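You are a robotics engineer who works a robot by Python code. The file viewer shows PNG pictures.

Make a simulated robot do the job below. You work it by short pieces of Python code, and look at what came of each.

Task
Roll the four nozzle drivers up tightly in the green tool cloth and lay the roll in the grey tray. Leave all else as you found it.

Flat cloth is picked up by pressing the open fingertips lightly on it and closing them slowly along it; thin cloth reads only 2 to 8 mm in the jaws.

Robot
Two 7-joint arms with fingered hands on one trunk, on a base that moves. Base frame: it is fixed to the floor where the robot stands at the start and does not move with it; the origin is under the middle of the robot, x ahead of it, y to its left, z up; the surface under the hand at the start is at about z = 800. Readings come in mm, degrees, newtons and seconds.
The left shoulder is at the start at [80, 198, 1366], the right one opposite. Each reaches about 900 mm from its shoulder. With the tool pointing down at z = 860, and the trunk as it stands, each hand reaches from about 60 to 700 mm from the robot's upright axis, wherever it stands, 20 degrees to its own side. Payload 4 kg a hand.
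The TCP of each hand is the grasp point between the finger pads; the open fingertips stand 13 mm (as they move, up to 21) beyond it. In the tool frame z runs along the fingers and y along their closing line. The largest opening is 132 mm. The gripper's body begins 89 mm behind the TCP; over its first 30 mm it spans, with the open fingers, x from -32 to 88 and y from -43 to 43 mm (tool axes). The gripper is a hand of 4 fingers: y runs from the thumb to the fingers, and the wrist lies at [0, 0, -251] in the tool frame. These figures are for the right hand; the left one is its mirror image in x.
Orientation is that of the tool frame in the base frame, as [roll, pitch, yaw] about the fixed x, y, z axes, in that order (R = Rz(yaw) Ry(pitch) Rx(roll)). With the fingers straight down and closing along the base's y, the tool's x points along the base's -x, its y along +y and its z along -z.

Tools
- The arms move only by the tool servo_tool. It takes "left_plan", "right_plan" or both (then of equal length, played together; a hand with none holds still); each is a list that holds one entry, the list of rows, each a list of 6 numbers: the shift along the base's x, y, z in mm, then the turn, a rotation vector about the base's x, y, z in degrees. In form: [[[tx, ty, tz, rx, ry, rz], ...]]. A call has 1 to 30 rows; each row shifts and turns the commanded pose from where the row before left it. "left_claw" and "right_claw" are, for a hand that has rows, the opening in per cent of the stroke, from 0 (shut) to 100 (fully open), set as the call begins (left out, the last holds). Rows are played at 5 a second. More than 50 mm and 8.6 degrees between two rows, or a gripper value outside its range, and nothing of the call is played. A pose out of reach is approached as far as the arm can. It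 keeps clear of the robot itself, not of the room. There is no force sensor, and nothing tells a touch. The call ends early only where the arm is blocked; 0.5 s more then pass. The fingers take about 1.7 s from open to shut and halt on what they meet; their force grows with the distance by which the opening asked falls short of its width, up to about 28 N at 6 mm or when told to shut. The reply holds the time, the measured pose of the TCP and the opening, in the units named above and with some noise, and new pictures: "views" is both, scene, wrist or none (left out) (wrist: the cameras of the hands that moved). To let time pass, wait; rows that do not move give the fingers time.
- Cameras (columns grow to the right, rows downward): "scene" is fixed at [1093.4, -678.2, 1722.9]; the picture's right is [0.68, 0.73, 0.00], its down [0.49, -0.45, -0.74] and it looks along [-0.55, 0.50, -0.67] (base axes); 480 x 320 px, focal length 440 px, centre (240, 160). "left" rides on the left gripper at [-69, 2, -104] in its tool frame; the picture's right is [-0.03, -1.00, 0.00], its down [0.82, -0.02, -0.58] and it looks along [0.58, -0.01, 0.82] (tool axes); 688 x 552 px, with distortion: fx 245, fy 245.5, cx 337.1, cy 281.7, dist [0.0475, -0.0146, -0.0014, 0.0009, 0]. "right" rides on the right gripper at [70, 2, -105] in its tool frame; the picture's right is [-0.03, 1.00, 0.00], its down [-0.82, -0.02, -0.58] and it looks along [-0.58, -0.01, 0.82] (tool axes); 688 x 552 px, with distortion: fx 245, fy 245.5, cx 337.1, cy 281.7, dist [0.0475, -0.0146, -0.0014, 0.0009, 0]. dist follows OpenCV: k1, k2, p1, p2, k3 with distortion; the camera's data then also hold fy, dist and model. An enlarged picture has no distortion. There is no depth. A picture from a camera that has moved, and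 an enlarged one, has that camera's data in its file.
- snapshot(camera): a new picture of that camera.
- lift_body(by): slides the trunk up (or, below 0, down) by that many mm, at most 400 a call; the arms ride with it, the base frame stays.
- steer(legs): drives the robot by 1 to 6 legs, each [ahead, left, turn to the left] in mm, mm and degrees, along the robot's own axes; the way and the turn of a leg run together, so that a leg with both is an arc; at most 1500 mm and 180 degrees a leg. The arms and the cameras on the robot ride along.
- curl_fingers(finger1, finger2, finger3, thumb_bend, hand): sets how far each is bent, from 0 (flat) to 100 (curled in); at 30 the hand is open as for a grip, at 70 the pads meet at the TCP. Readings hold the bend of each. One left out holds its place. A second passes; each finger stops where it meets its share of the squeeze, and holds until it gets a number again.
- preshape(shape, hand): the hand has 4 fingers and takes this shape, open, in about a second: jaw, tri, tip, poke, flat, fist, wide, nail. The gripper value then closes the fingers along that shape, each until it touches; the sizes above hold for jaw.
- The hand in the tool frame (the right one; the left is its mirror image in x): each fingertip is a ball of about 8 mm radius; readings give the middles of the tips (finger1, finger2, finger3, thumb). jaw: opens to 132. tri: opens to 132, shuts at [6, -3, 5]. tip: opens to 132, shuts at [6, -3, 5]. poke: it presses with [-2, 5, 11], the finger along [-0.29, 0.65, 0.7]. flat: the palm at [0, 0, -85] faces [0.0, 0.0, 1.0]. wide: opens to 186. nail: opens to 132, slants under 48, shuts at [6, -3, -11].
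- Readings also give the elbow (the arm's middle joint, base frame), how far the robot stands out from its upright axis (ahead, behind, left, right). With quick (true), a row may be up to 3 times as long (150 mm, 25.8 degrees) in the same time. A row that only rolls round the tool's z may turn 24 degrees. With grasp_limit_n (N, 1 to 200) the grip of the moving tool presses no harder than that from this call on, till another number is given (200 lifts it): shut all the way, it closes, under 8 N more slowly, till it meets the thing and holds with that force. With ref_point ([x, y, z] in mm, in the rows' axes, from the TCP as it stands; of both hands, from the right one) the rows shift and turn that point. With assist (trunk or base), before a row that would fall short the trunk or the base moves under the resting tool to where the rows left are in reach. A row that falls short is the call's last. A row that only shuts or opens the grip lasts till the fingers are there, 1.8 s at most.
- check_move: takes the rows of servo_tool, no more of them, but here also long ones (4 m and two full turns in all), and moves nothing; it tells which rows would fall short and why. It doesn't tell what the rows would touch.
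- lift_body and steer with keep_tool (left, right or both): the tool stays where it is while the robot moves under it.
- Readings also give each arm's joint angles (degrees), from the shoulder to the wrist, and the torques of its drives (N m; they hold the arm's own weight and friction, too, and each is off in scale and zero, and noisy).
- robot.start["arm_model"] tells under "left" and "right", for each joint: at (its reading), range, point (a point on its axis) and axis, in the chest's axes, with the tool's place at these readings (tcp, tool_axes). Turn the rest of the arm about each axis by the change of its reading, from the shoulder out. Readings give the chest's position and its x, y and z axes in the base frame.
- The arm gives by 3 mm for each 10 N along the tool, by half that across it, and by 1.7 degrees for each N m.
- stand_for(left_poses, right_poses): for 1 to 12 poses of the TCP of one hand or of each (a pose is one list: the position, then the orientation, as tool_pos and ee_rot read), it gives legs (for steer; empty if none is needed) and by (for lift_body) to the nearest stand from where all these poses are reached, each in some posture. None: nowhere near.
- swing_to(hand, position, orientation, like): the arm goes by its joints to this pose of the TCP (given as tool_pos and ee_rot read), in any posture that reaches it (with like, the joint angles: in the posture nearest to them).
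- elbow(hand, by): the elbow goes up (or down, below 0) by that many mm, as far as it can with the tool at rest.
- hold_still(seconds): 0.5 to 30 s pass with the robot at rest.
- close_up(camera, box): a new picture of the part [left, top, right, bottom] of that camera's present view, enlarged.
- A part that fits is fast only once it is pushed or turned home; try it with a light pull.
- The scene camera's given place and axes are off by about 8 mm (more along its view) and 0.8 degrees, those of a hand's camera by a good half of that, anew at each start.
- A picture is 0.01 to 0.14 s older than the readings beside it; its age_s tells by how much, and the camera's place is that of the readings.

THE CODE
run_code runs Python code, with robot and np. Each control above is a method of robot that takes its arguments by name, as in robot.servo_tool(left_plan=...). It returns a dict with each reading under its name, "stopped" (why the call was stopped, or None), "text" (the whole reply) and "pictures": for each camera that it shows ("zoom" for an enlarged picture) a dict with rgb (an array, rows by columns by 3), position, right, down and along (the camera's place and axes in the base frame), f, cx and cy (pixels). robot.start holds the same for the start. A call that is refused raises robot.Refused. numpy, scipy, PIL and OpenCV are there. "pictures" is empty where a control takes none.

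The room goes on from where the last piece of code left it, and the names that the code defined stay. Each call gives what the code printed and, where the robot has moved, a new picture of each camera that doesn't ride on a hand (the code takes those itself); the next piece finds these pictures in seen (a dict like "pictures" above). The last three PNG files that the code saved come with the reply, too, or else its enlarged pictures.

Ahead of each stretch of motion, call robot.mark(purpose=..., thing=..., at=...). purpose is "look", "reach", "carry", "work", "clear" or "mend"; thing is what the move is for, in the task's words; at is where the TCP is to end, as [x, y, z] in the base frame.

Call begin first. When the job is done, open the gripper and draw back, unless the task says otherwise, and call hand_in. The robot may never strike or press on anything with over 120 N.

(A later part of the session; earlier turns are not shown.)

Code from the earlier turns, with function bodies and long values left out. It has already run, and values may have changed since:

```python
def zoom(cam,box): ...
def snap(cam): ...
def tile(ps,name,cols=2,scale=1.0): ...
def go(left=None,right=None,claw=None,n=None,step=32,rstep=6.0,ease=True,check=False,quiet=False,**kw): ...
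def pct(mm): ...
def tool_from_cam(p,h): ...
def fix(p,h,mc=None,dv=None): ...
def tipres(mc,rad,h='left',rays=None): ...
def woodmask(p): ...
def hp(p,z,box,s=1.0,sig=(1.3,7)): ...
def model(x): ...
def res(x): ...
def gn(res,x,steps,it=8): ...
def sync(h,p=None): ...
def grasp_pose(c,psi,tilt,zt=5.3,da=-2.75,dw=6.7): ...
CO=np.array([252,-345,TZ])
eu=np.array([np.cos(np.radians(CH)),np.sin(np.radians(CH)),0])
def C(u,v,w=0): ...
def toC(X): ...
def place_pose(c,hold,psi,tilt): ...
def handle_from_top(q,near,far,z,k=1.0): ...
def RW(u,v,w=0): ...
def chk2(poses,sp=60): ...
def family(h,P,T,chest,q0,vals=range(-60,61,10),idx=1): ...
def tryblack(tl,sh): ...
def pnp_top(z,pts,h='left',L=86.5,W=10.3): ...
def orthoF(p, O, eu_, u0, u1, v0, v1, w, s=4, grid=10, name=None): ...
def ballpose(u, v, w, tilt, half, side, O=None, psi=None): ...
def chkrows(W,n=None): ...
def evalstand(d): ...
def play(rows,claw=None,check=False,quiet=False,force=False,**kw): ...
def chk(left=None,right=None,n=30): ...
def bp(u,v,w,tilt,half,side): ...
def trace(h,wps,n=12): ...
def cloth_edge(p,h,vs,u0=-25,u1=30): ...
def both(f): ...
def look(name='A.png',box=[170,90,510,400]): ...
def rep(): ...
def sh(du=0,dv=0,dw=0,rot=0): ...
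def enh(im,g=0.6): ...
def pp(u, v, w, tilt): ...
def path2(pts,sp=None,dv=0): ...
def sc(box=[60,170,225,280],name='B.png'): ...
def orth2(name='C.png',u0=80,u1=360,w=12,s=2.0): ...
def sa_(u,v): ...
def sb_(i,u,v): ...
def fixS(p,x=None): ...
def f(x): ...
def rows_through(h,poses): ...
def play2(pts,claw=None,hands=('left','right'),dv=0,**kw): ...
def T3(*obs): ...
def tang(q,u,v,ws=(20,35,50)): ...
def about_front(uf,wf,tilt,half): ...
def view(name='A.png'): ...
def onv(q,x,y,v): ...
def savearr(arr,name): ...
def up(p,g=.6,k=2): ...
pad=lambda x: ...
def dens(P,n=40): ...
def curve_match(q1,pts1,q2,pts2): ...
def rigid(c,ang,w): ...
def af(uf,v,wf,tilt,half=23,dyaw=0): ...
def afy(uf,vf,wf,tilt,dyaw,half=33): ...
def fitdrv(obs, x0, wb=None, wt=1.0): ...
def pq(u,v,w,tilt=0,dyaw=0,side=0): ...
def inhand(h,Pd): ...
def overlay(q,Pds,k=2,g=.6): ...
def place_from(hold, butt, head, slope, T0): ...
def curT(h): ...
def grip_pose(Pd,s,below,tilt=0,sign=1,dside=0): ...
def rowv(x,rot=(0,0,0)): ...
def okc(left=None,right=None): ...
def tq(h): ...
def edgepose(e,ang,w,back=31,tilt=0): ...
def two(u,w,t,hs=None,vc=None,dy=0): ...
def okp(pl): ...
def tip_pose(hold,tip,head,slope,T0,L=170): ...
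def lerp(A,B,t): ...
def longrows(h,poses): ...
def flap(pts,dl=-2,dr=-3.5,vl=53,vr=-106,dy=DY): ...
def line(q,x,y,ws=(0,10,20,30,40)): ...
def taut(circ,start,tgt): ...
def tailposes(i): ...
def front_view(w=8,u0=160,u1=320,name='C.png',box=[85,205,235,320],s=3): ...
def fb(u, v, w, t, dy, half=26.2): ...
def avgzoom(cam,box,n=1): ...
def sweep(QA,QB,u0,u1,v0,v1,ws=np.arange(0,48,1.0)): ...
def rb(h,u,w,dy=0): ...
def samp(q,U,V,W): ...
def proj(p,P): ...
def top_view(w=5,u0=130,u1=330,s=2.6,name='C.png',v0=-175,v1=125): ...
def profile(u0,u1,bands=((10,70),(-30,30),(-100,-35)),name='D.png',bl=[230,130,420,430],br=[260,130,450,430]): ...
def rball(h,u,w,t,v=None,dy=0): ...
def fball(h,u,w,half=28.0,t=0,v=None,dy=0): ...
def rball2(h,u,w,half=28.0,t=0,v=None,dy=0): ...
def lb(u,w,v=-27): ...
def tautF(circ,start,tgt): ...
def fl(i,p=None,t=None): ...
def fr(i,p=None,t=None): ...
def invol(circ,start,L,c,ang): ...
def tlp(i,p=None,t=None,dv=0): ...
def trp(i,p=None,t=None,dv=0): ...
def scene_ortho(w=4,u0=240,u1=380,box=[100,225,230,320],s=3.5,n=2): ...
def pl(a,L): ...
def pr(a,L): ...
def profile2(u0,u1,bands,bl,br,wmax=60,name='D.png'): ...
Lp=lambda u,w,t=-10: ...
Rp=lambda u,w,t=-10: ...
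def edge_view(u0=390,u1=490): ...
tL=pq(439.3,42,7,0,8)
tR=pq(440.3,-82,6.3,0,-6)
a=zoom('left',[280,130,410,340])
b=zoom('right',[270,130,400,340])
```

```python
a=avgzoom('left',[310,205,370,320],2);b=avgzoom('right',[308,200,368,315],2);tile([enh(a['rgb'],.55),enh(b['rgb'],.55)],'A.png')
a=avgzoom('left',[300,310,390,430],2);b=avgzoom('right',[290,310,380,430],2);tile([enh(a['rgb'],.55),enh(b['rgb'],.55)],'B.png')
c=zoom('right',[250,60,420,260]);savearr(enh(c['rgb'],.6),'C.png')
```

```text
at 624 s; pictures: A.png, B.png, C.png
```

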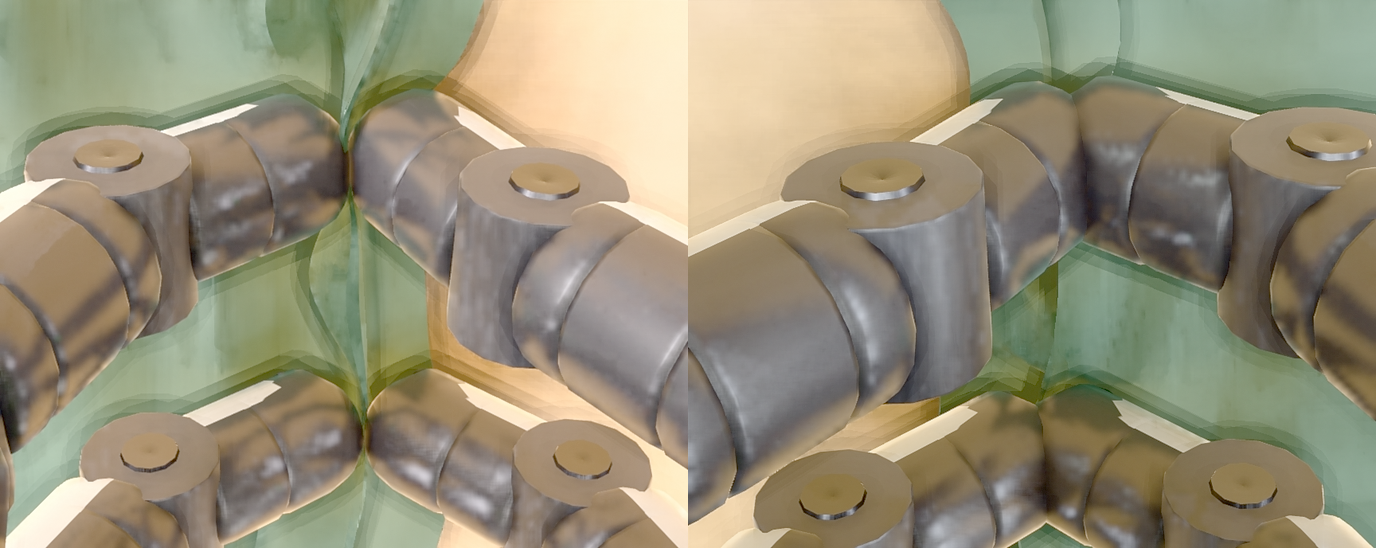

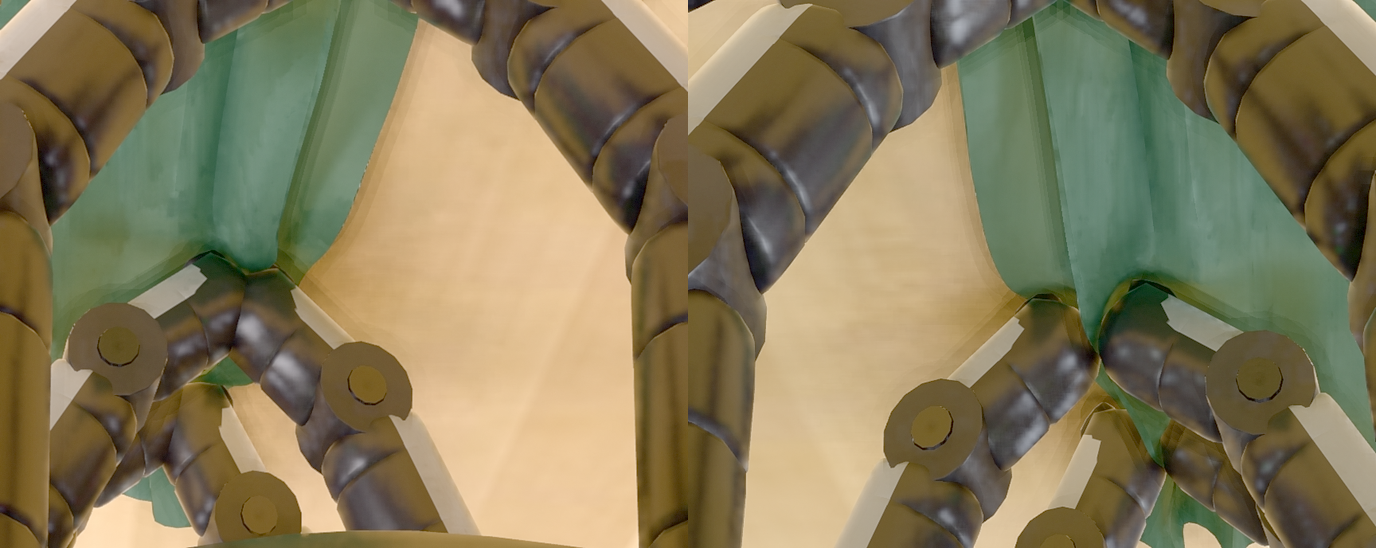

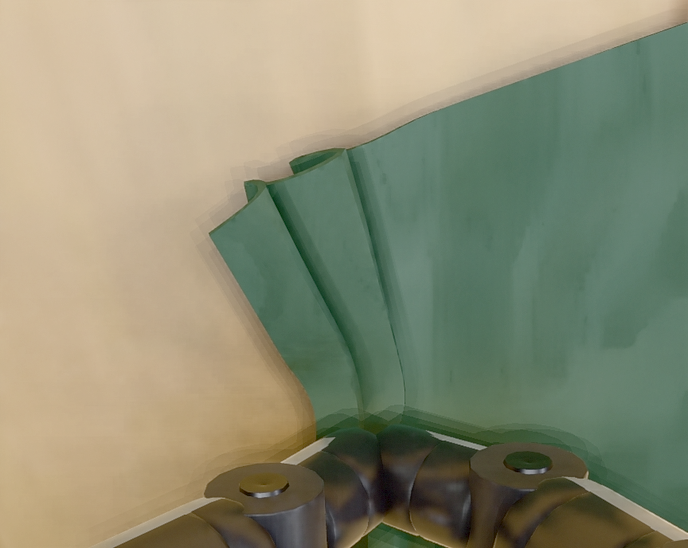

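```python
robot.mark(purpose='mend',thing='far edge of the green tool cloth',at=[float(x) for x in pq(438,-82,20,0,0)[0]])
play({'right':[sh(0,0,2.2),sh(0,0,1.2)]},quiet=True)
play({'right':[sh(5,0,0.2),sh(6,0,0.2),sh(3,0,0.6),sh(0,0,1),sh(0,0,4),sh(0,0,6)]},claw={'right':pct(29)},quiet=True)
rep()
a=zoom('left',[280,300,410,440]);b=zoom('right',[250,80,430,360]);tile([enh(a['rgb'],.6),enh(b['rgb'],.6)],'A.png')
edge_view()
```

```text
left tcp [434.3  40.2  14.7] cmd [430.8  40.9  12.2] open 0.1 tips [[423.0, 57.0, 8.0], [431.0, 22.0, 11.0], [438.0, 61.0, 9.0], [448.0, 23.0, 10.0]] tq [11.76, 8.95, 3.34]
right tcp [448.6 -81.3  28.2] cmd [444.8 -81.1  26.9] open 29.4 tips [[424.0, -97.0, 23.0], [428.0, -61.0, 22.0], [470.0, -102.0, 23.0], [473.0, -66.0, 22.0]] tq [15.44, 11.72, 5.14]
at 627 s; pictures: scene, A.png, C.png
```

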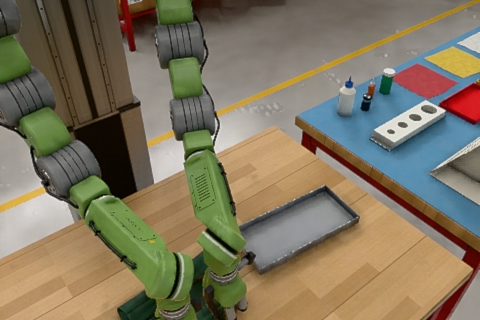

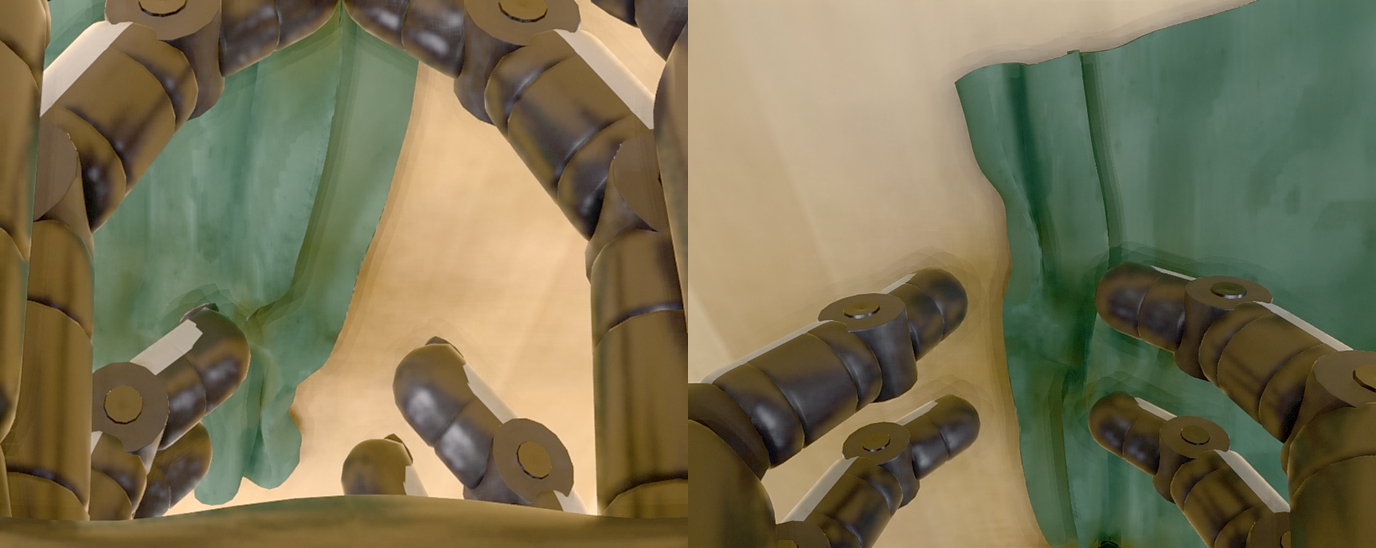

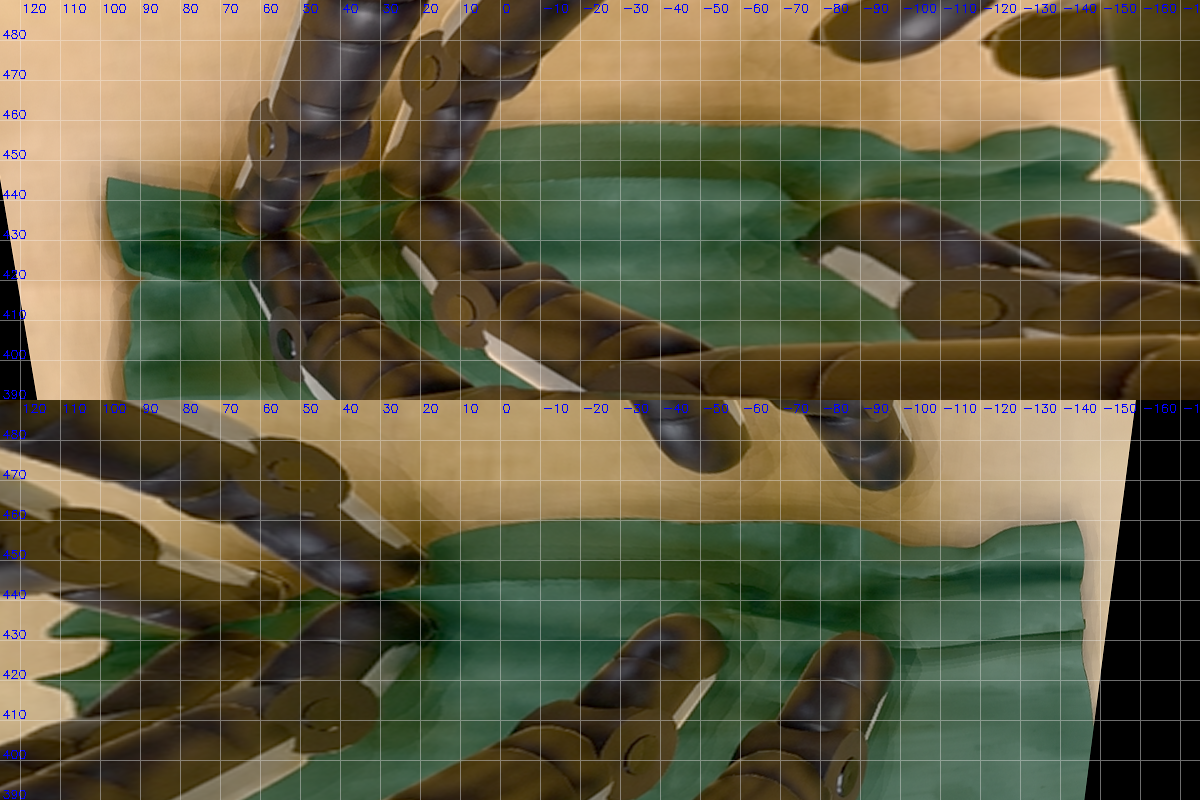

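```python
tR=pq(435.3,-77,6.3,0,-6)
robot.mark(purpose='reach',thing='far edge of the green tool cloth',at=[float(x) for x in tR[0]])
go(right=[pq(436,-77.5,19,0,-6),tR],claw={'right':pct(22)},step=9,quiet=True)
rep()
a=zoom('left',[280,300,410,440]);b=zoom('right',[270,160,400,340]);tile([enh(a['rgb'],.6),enh(b['rgb'],.6)],'A.png')
```

```text
left tcp [434.2  40.2  14.7] cmd [430.8  40.9  12.2] open 0.1 tips [[423.0, 57.0, 8.0], [431.0, 22.0, 11.0], [438.0, 61.0, 9.0], [447.0, 23.0, 10.0]] tq [12.49, 8.6, 3.0]
right tcp [440.7 -78.   15.7] cmd [435.3 -77.   11.5] open 22.3 tips [[421.0, -94.0, 11.0], [423.0, -58.0, 11.0], [458.0, -97.0, 10.0], [462.0, -62.0, 10.0]] tq [12.79, 11.43, 5.13]
at 628 s; pictures: scene, A.png
```

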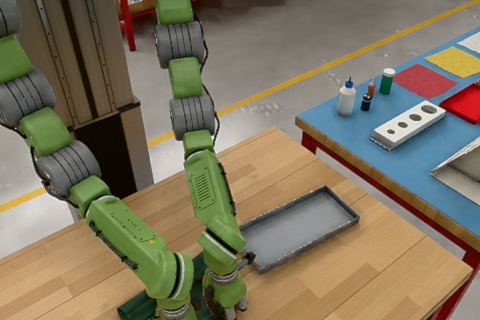

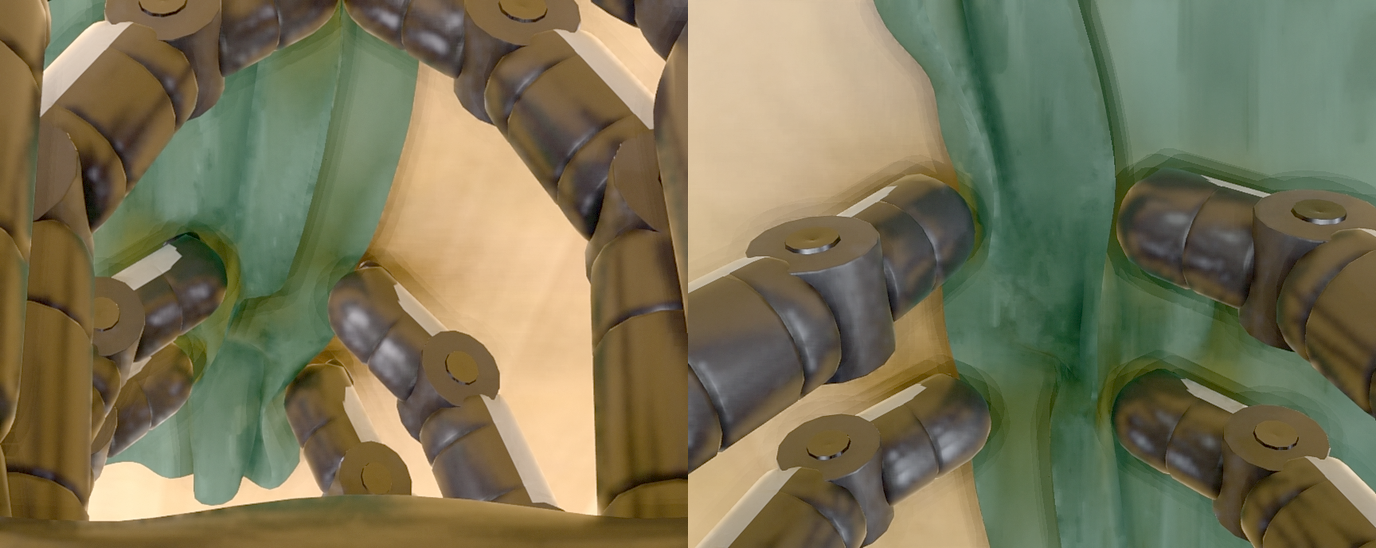

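```python
play({'right':[sh(0,0,6),sh(-3,0,0.5),sh(-0.5,0,-3),sh(0,0,-3.5)]},quiet=True)
rep()
a=zoom('left',[280,300,410,440]);b=zoom('right',[270,160,400,340]);tile([enh(a['rgb'],.6),enh(b['rgb'],.6)],'A.png')
```

```text
left tcp [434.3  40.2  14.7] cmd [430.8  40.9  12.2] open 0.1 tips [[423.0, 57.0, 8.0], [431.0, 22.0, 11.0], [438.0, 61.0, 9.0], [448.0, 23.0, 10.0]] tq [11.9, 8.96, 3.15]
right tcp [435.2 -76.8  14.1] cmd [431.8 -77.   11.5] open 22.6 tips [[414.0, -93.0, 9.0], [418.0, -57.0, 9.0], [452.0, -96.0, 8.0], [456.0, -61.0, 9.0]] tq [13.07, 11.26, 5.22]
at 629 s; pictures: scene, A.png
```

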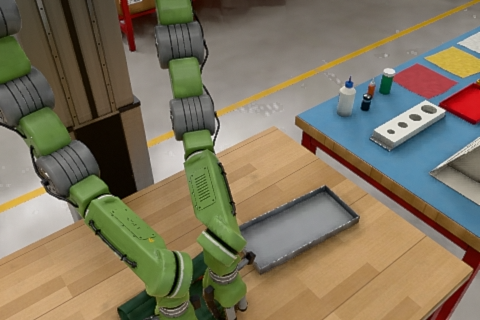

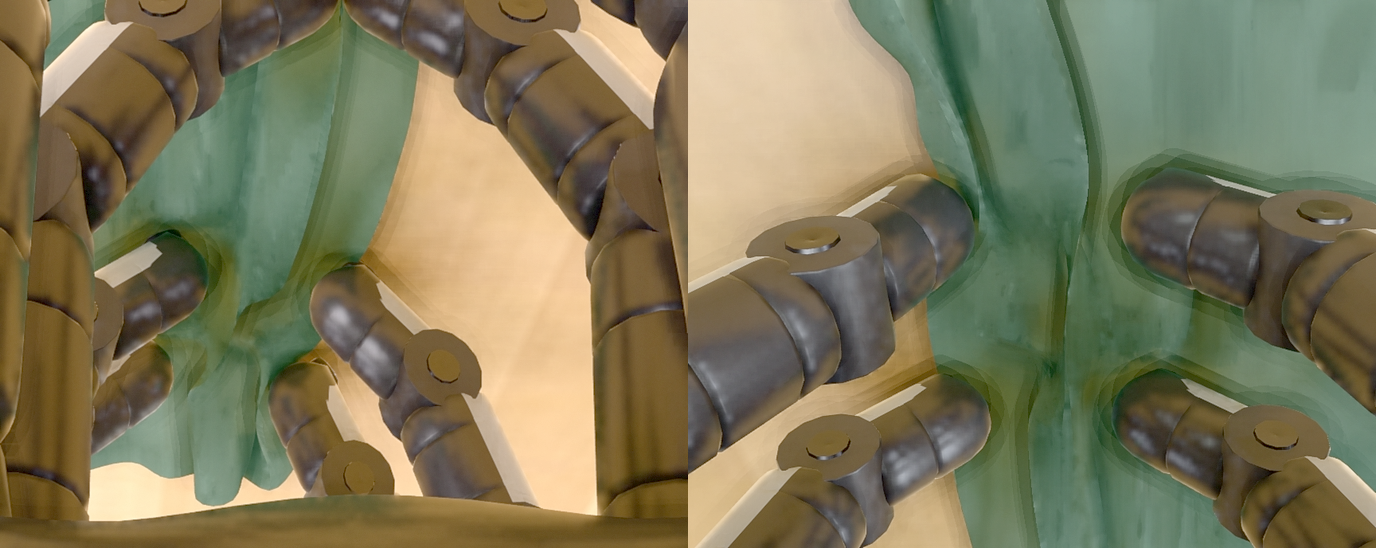

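```python
robot.mark(purpose='work',thing='far edge of the green tool cloth',at=[float(x) for x in pq(424,-76,6.3,0,-6)[0]])
play({'right':[sh(-3.5,0.4),sh(-4,0.4),sh(0),sh(0),sh(0)]},claw={'right':0},quiet=True,grasp_limit_n=14)
rep()
a=avgzoom('left',[280,300,410,440],2);b=avgzoom('right',[278,160,398,340],2);tile([enh(a['rgb'],.6),enh(b['rgb'],.6)],'A.png')
```

```text
left tcp [434.1  40.2  14.7] cmd [430.8  40.9  12.2] open 0.1 tips [[423.0, 57.0, 8.0], [431.0, 22.0, 11.0], [438.0, 61.0, 9.0], [447.0, 23.0, 10.0]] tq [12.48, 7.98, 2.72]
right tcp [427.8 -75.7  15.9] cmd [424.3 -76.2  11.5] open 0.1 tips [[417.0, -93.0, 9.0], [424.0, -58.0, 9.0], [433.0, -94.0, 9.0], [439.0, -59.0, 9.0]] tq [11.61, 9.47, 3.9]
at 631 s; pictures: scene, A.png
```

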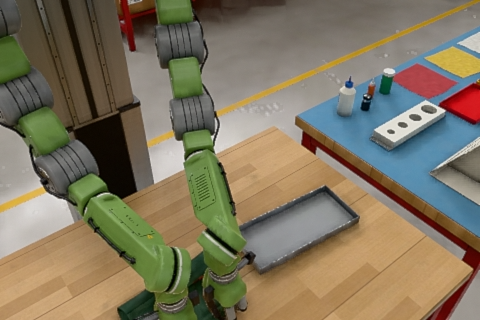

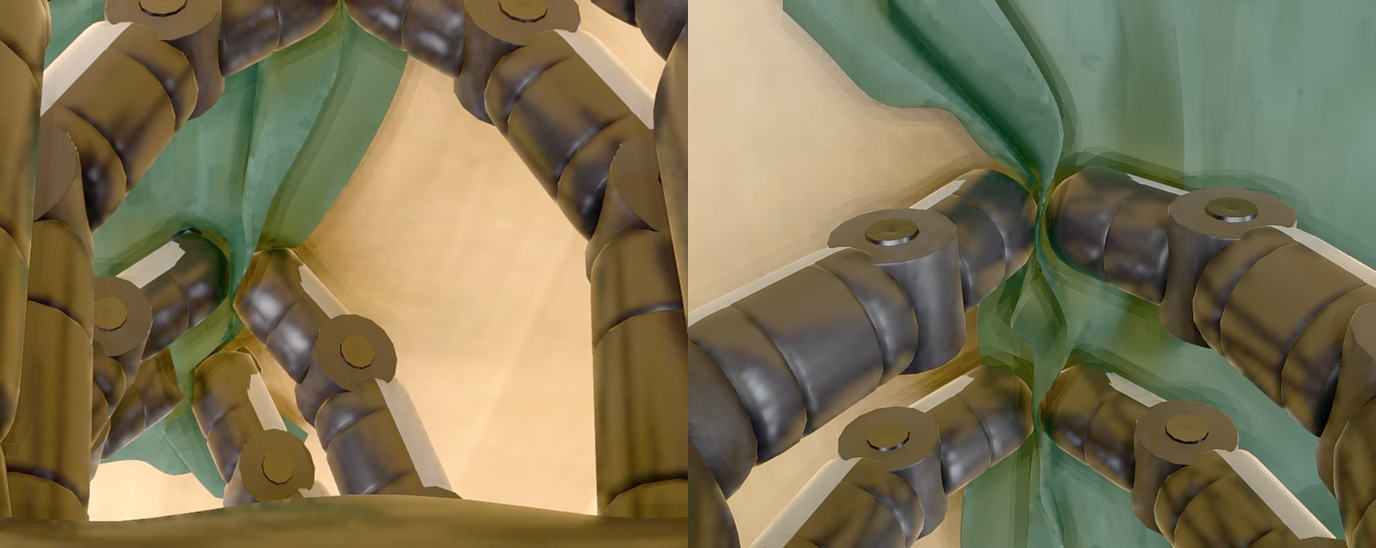

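```python
Lf=fix(avgzoom('left',[130,80,350,440],2),'left');Rf=fix(avgzoom('right',[340,20,600,440],2),'right');S=fixS(avgzoom('scene',[100,225,230,320],2))
savearr(np.vstack([enh(np.nan_to_num(orthoF(q,CO,eu,250,350,-175,125,w_,s=3.5,grid=10)).clip(0,255),.7) for q,w_ in ((Lf,6),(Rf,6),(S,28))]),'C.png')
print(toC(Lf['position']),toC(Rf['position']))
```

```text
[419.4964849  115.98108658 127.68667892] [ 422.0666741  -141.71465542  117.64408973]
at 631 s; pictures: C.png
```

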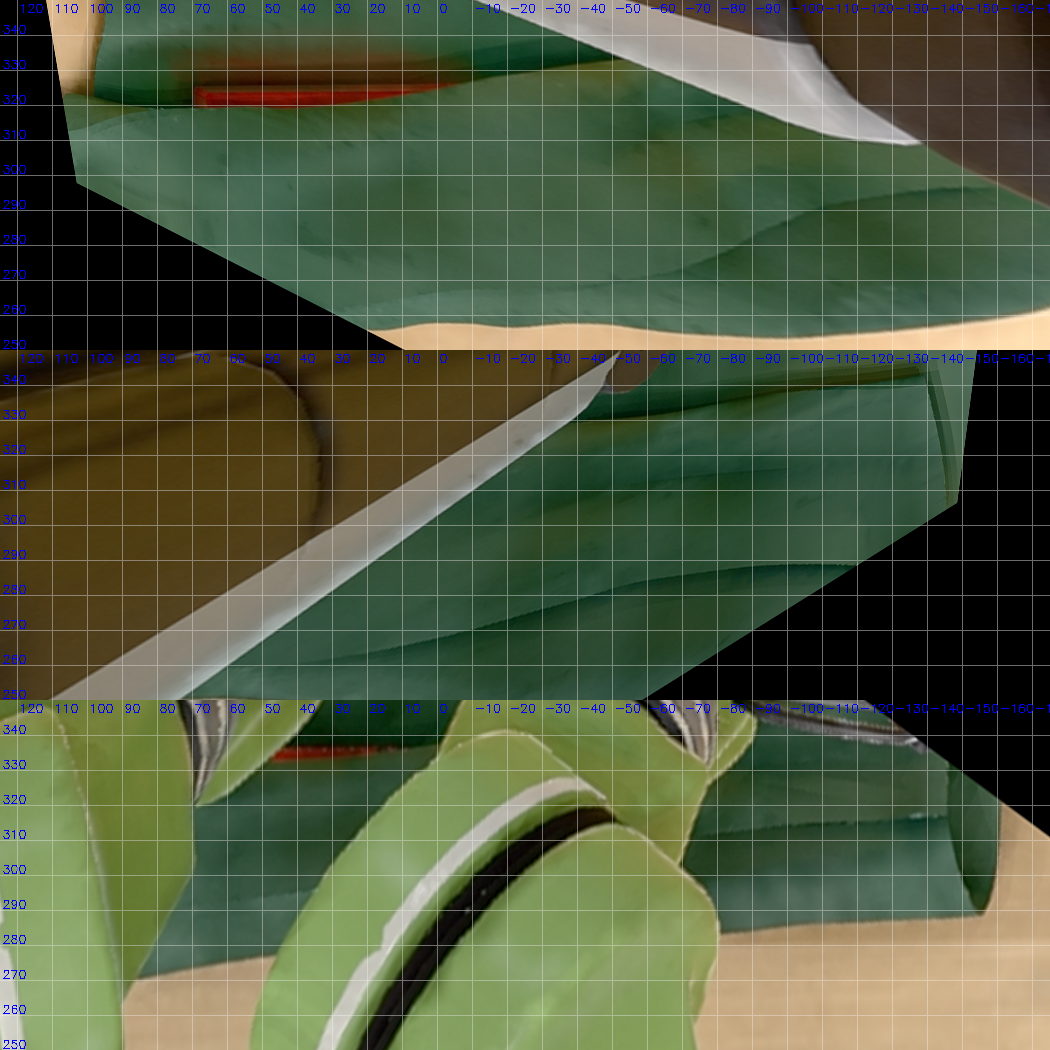

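```python
CL2=[(282,11,13),(298.5,23.5,14),(315,11,14)]
CR2=[(286,11,9.5),(303,27,9.5),(321,10,9),(305,11,13)]
def pl(a,L): return invol(CL2,(315,0),L,(298,12),a)
def pr(a,L): return invol(CR2,(321,0),L,(304,12),a)
def TL(a,L,t,y,du=0,dw=0):
    u,w=pl(a,L); return pq(u-2+du,40.9-0.05*(433-u),w+dw,t,y)
def TR(a,L,t,y,du=0,dw=0):
    u,w=pr(a,L); return pq(u-3+du,-76.2-0.06*(427-u),w-1.2+dw,t,y)
A=[(2,118,105,0,8,-6),(12,117,104,0,7.5,-5),(27,117,104,-1,6.5,-3),(45,117,104,-4,5.5,-1),(65,117.5,104.5,-8,4.5,1.5),(85,118,105,-12,4,4),(105,118.5,105.5,-16,4,6)]
Lw=[TL(a,l,t,yl) for a,l,r_,t,yl,yr in A];Rw=[TR(a,r_,t,yr) for a,l,r_,t,yl,yr in A]
print([np.round(toC(x[0]),0).tolist() for x in Lw],[np.round(toC(x[0]),0).tolist() for x in Rw])
robot.mark(purpose='work',thing='green tool cloth',at=[float(x) for x in TL(160,120,-24,4)[0]])
go(left=Lw,right=Rw,step=19,quiet=True)
rep();view();sc([85,205,235,320])
def three(w=12,u0=240,u1=350):
    Lf=fix(snap('left'),'left');Rf=fix(snap('right'),'right')
    savearr(np.vstack([enh(orthoF(q,CO,eu,u0,u1,-175,125,w,s=3.5,grid=10),.75) for q in (Lf,Rf)]+[scene_ortho(u0=u0,u1=u1,box=[100,225,230,320],n=1)]),'C.png')
three()
```

```text
[[430.0, 41.0, 22.0], [423.0, 40.0, 44.0], [406.0, 40.0, 73.0], [377.0, 38.0, 98.0], [339.0, 36.0, 112.0], [303.0, 34.0, 110.0], [273.0, 33.0, 97.0]] [[422.0, -76.0, 20.0], [415.0, -77.0, 40.0], [401.0, -78.0, 67.0], [375.0, -79.0, 90.0], [341.0, -81.0, 103.0], [308.0, -83.0, 103.0], [279.0, -85.0, 92.0]]
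left tcp [277.2  32.8  96.8] cmd [273.1  33.   97.3] open 0.1 tips [[274.0, 15.0, 92.0], [270.0, 50.0, 89.0], [284.0, 53.0, 93.0], [290.0, 15.0, 95.0]] tq [6.41, 9.18, 6.02]
right tcp [283.6 -85.5  94.4] cmd [279.2 -85.   91.9] open 0.1 tips [[279.0, -103.0, 86.0], [277.0, -68.0, 87.0], [293.0, -104.0, 90.0], [292.0, -66.0, 91.0]] tq [2.8, 9.06, 5.13]
at 639 s; pictures: scene, A.png, B.png, C.png
```

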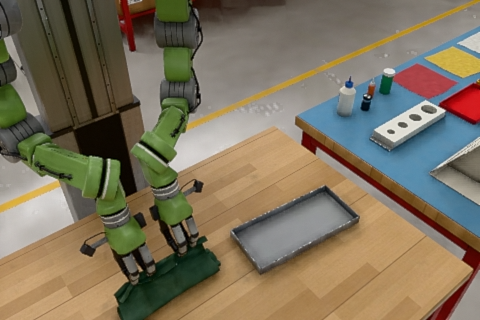

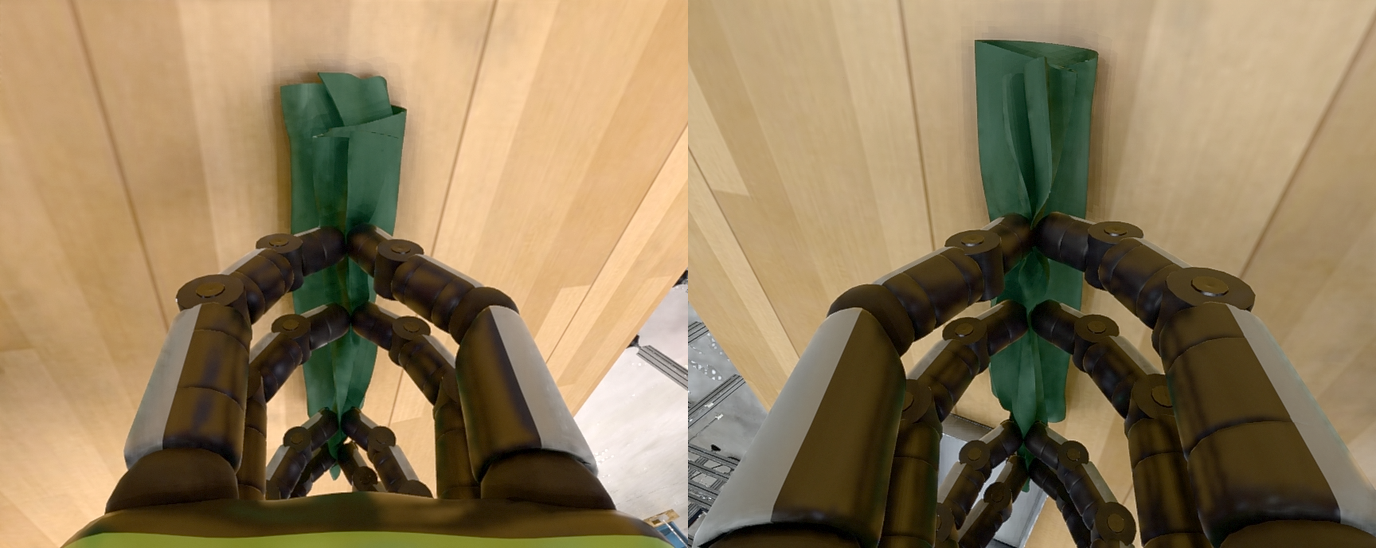

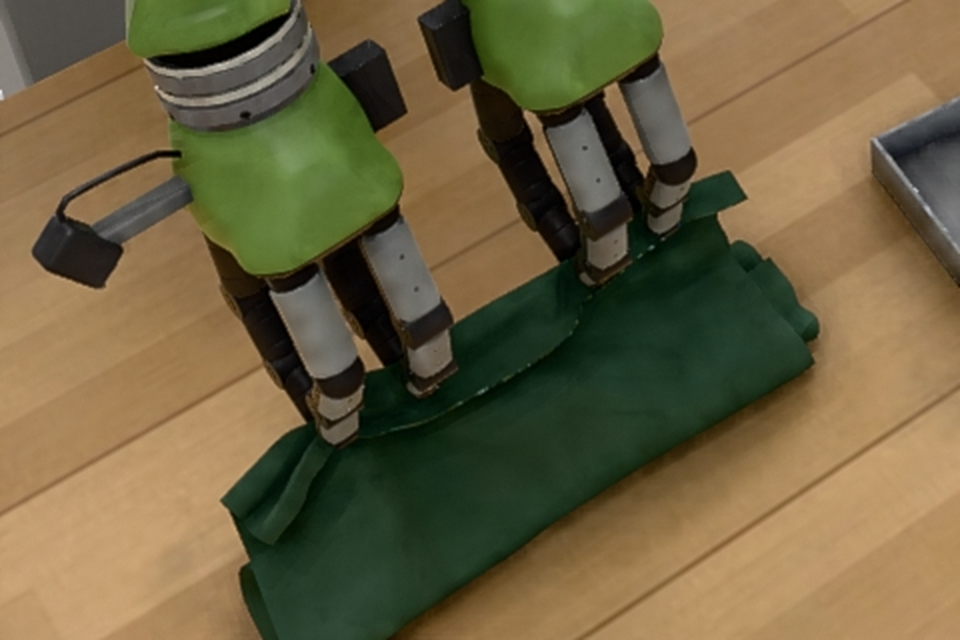

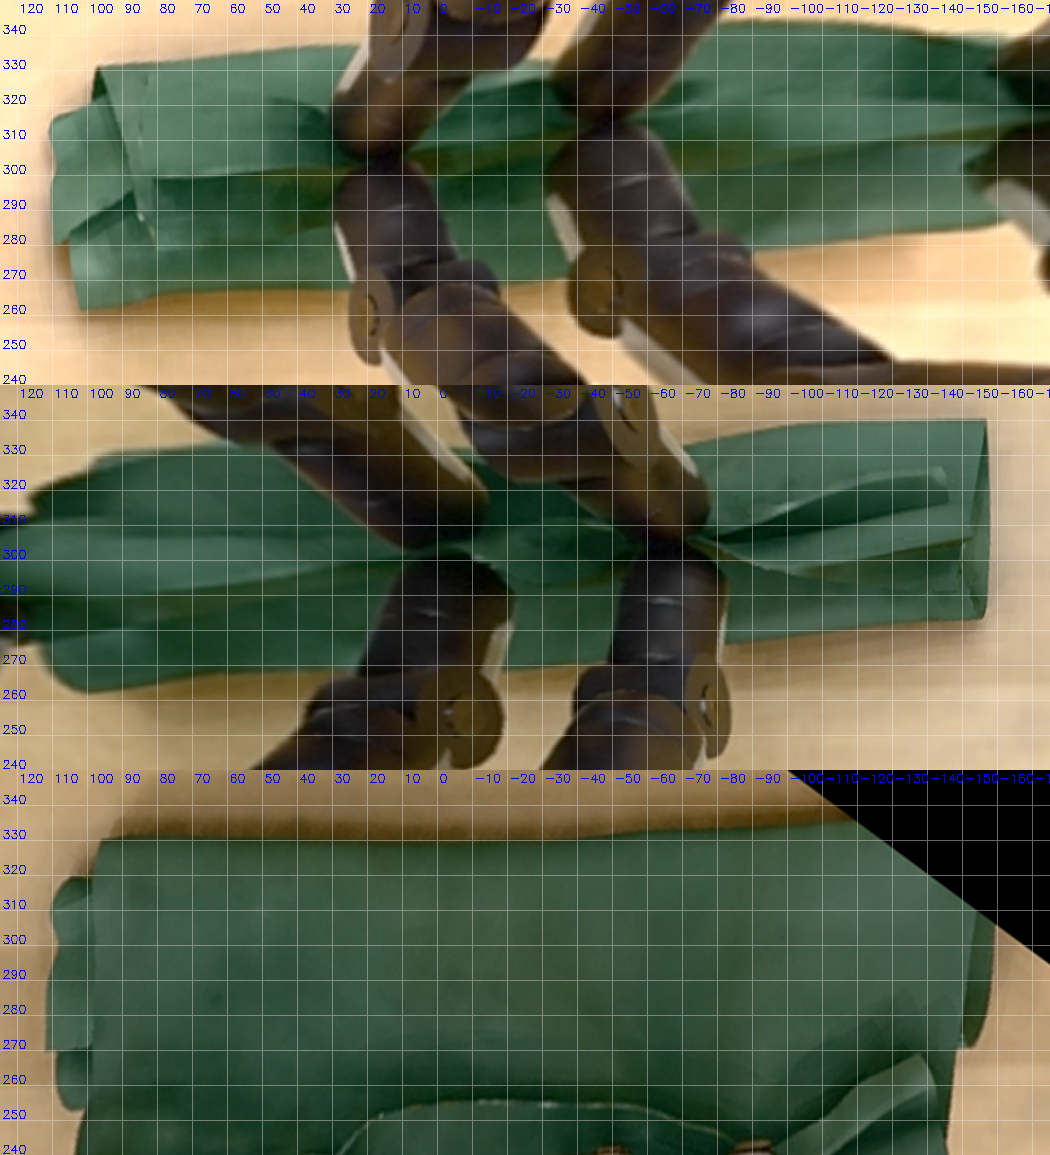

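```python
a=avgzoom('left',[290,170,400,350],2);b=avgzoom('right',[278,170,388,350],2);tile([enh(a['rgb'],.55),enh(b['rgb'],.55)],'A.png')
a=avgzoom('scene',[110,255,170,305],2);b=avgzoom('scene',[160,225,220,275],2);tile([enh(a['rgb'],.55),enh(b['rgb'],.55)],'B.png')
```

```text
at 643 s; pictures: A.png, B.png
```

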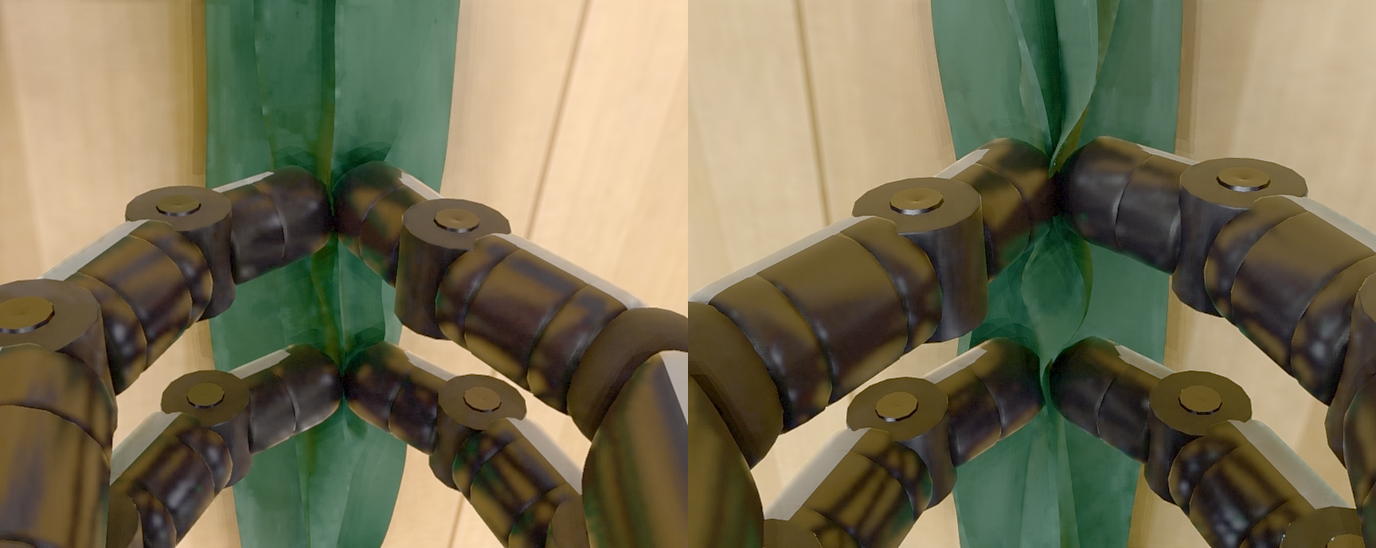

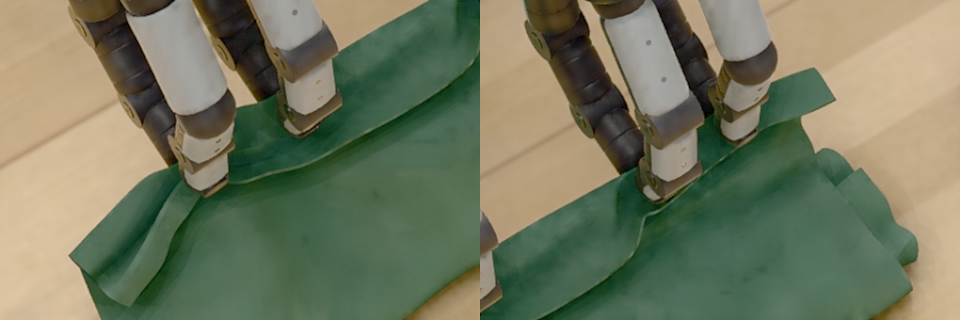

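```python
A=[(115,121,108,-17.5,4,6.5),(130,121.5,108.5,-20,4,7),(145,121,108,-22,4,7.5),(160,120.5,107.5,-22,4,8)]
Lw=[TL(a,l,t,yl) for a,l,r_,t,yl,yr in A];Rw=[TR(a,r_,t,yr) for a,l,r_,t,yl,yr in A]
print([np.round(pl(a,l),0).tolist() for a,l,r_,t,yl,yr in A],[np.round(pr(a,r_),0).tolist() for a,l,r_,t,yl,yr in A])
go(left=Lw,right=Rw,step=13,quiet=True)
rep();view();sc([85,205,235,320]);three(u0=225)
```

```text
[[264.0, 85.0], [250.0, 69.0], [243.0, 51.0], [242.0, 32.0]] [[271.0, 82.0], [257.0, 67.0], [250.0, 50.0], [249.0, 32.0]]
left tcp [239.   33.3  37. ] cmd [238.3  31.2  37.1] open 0.1 tips [[233.0, 51.0, 29.0], [236.0, 15.0, 32.0], [252.0, 15.0, 37.0], [246.0, 54.0, 34.0]] tq [5.19, 8.25, 6.06]
right tcp [248.4 -85.7  38.7] cmd [244.5 -87.1  35.5] open 0.1 tips [[242.0, -68.0, 31.0], [245.0, -104.0, 30.0], [259.0, -104.0, 36.0], [257.0, -66.0, 36.0]] tq [0.35, 6.81, 5.35]
at 647 s; pictures: scene, A.png, B.png, C.png
```

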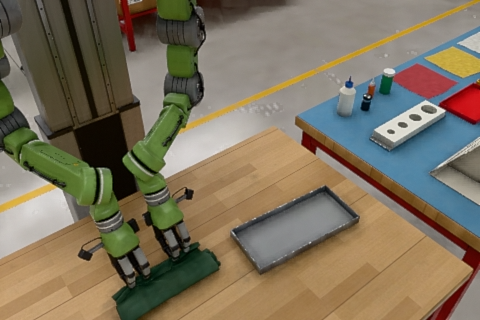

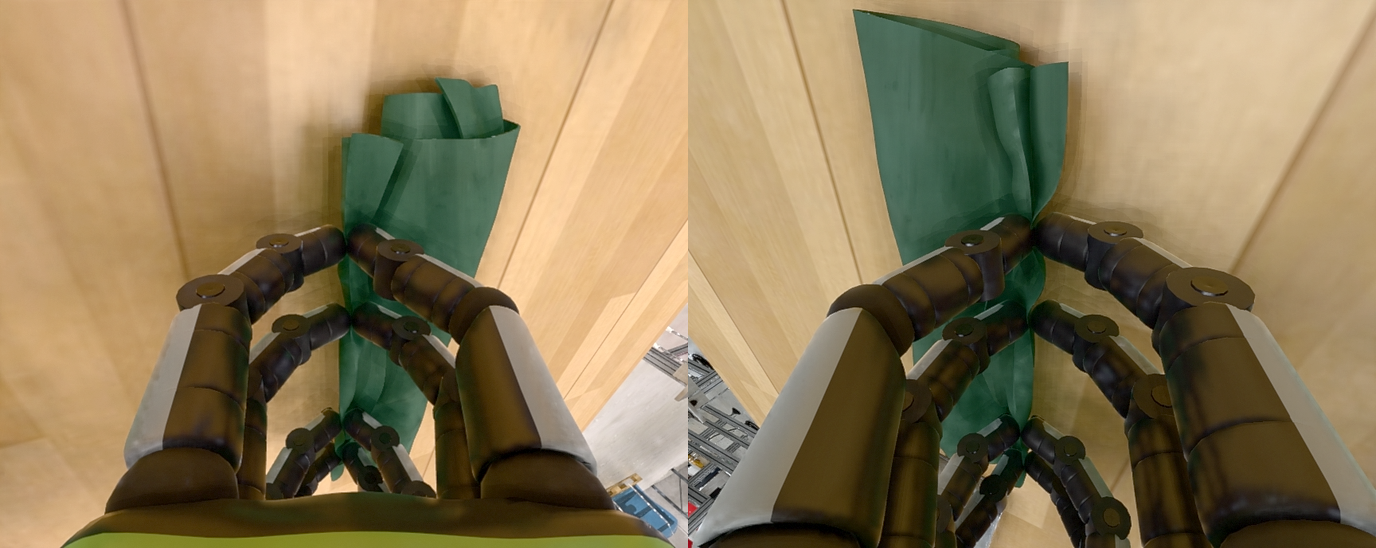

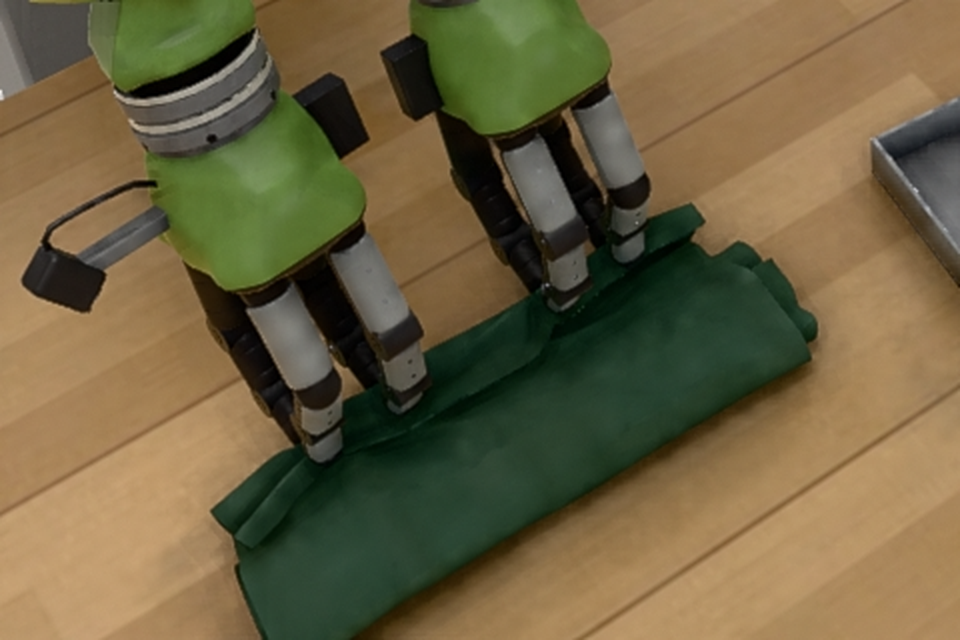

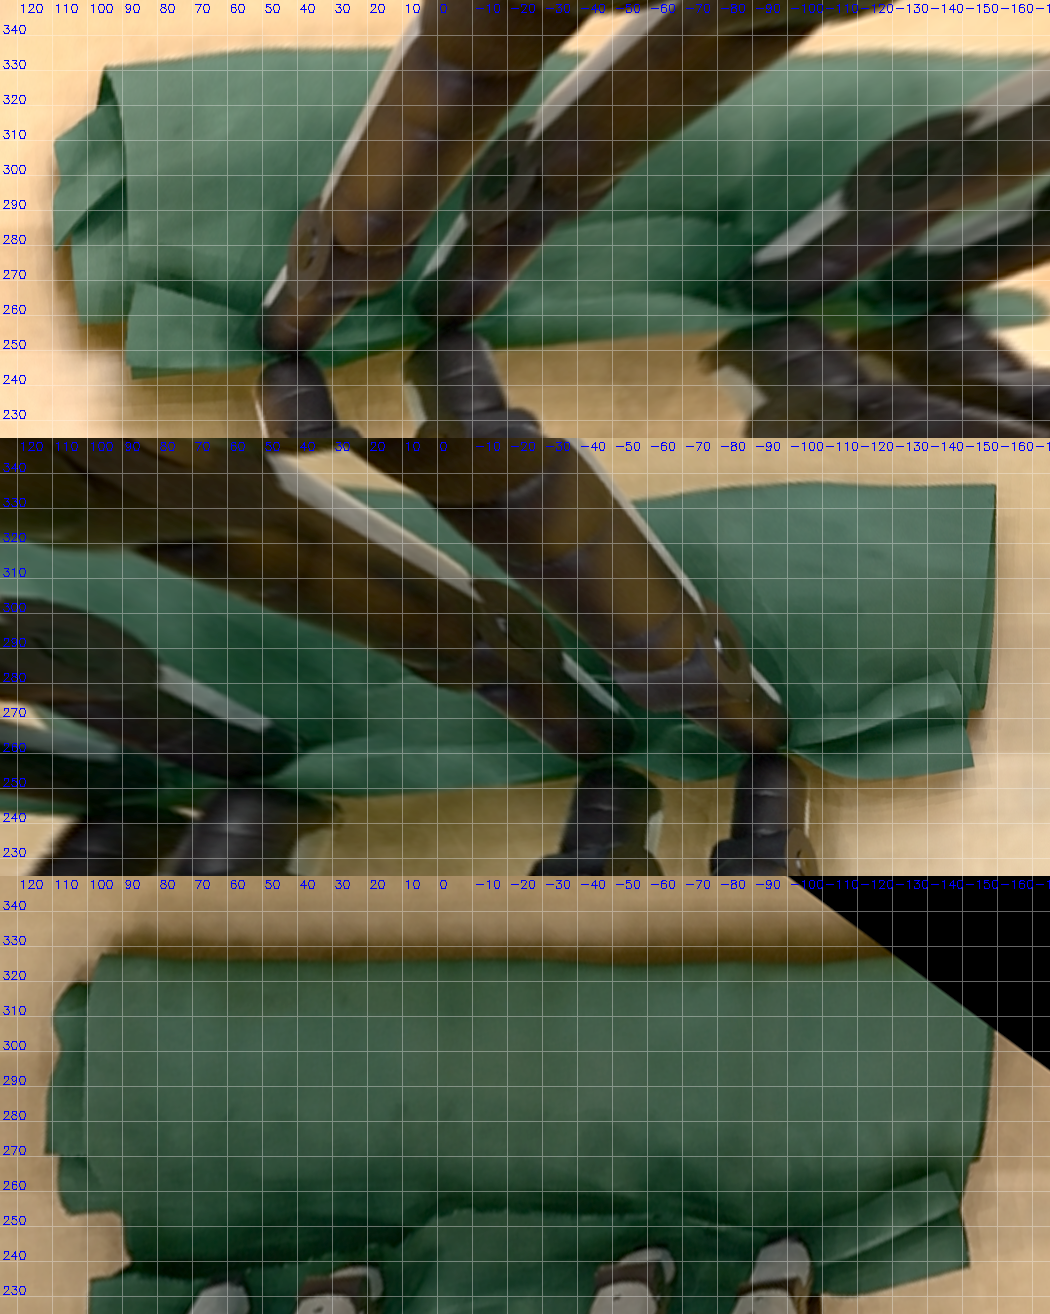

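```python
A=[(168,120,107,-20,4,8),(176,119.5,106.5,-16,4,8)]
print([np.round(pl(a,l),0).tolist() for a,l,r_,t,yl,yr in A],[np.round(pr(a,r_),0).tolist() for a,l,r_,t,yl,yr in A])
Lw=[TL(a,l,t,yl) for a,l,r_,t,yl,yr in A];Rw=[TR(a,r_,t,yr,dw=-1) for a,l,r_,t,yl,yr in A]
go(left=Lw,right=Rw,step=8,quiet=True)
rep();view();sc([85,205,235,320])
```

```text
[[244.0, 23.0], [248.0, 16.0]] [[251.0, 23.0], [255.0, 15.0]]
left tcp [244.9  31.6  21.1] cmd [244.3  31.5  20.5] open 0.1 tips [[242.0, 14.0, 16.0], [238.0, 49.0, 13.0], [252.0, 52.0, 17.0], [258.0, 14.0, 20.0]] tq [4.38, 8.65, 5.92]
right tcp [253.7 -85.6  20.7] cmd [250.3 -86.7  18.2] open 0.1 tips [[250.0, -104.0, 13.0], [247.0, -68.0, 14.0], [264.0, -104.0, 17.0], [262.0, -66.0, 17.0]] tq [1.23, 6.89, 5.42]
at 649 s; pictures: scene, A.png, B.png
```

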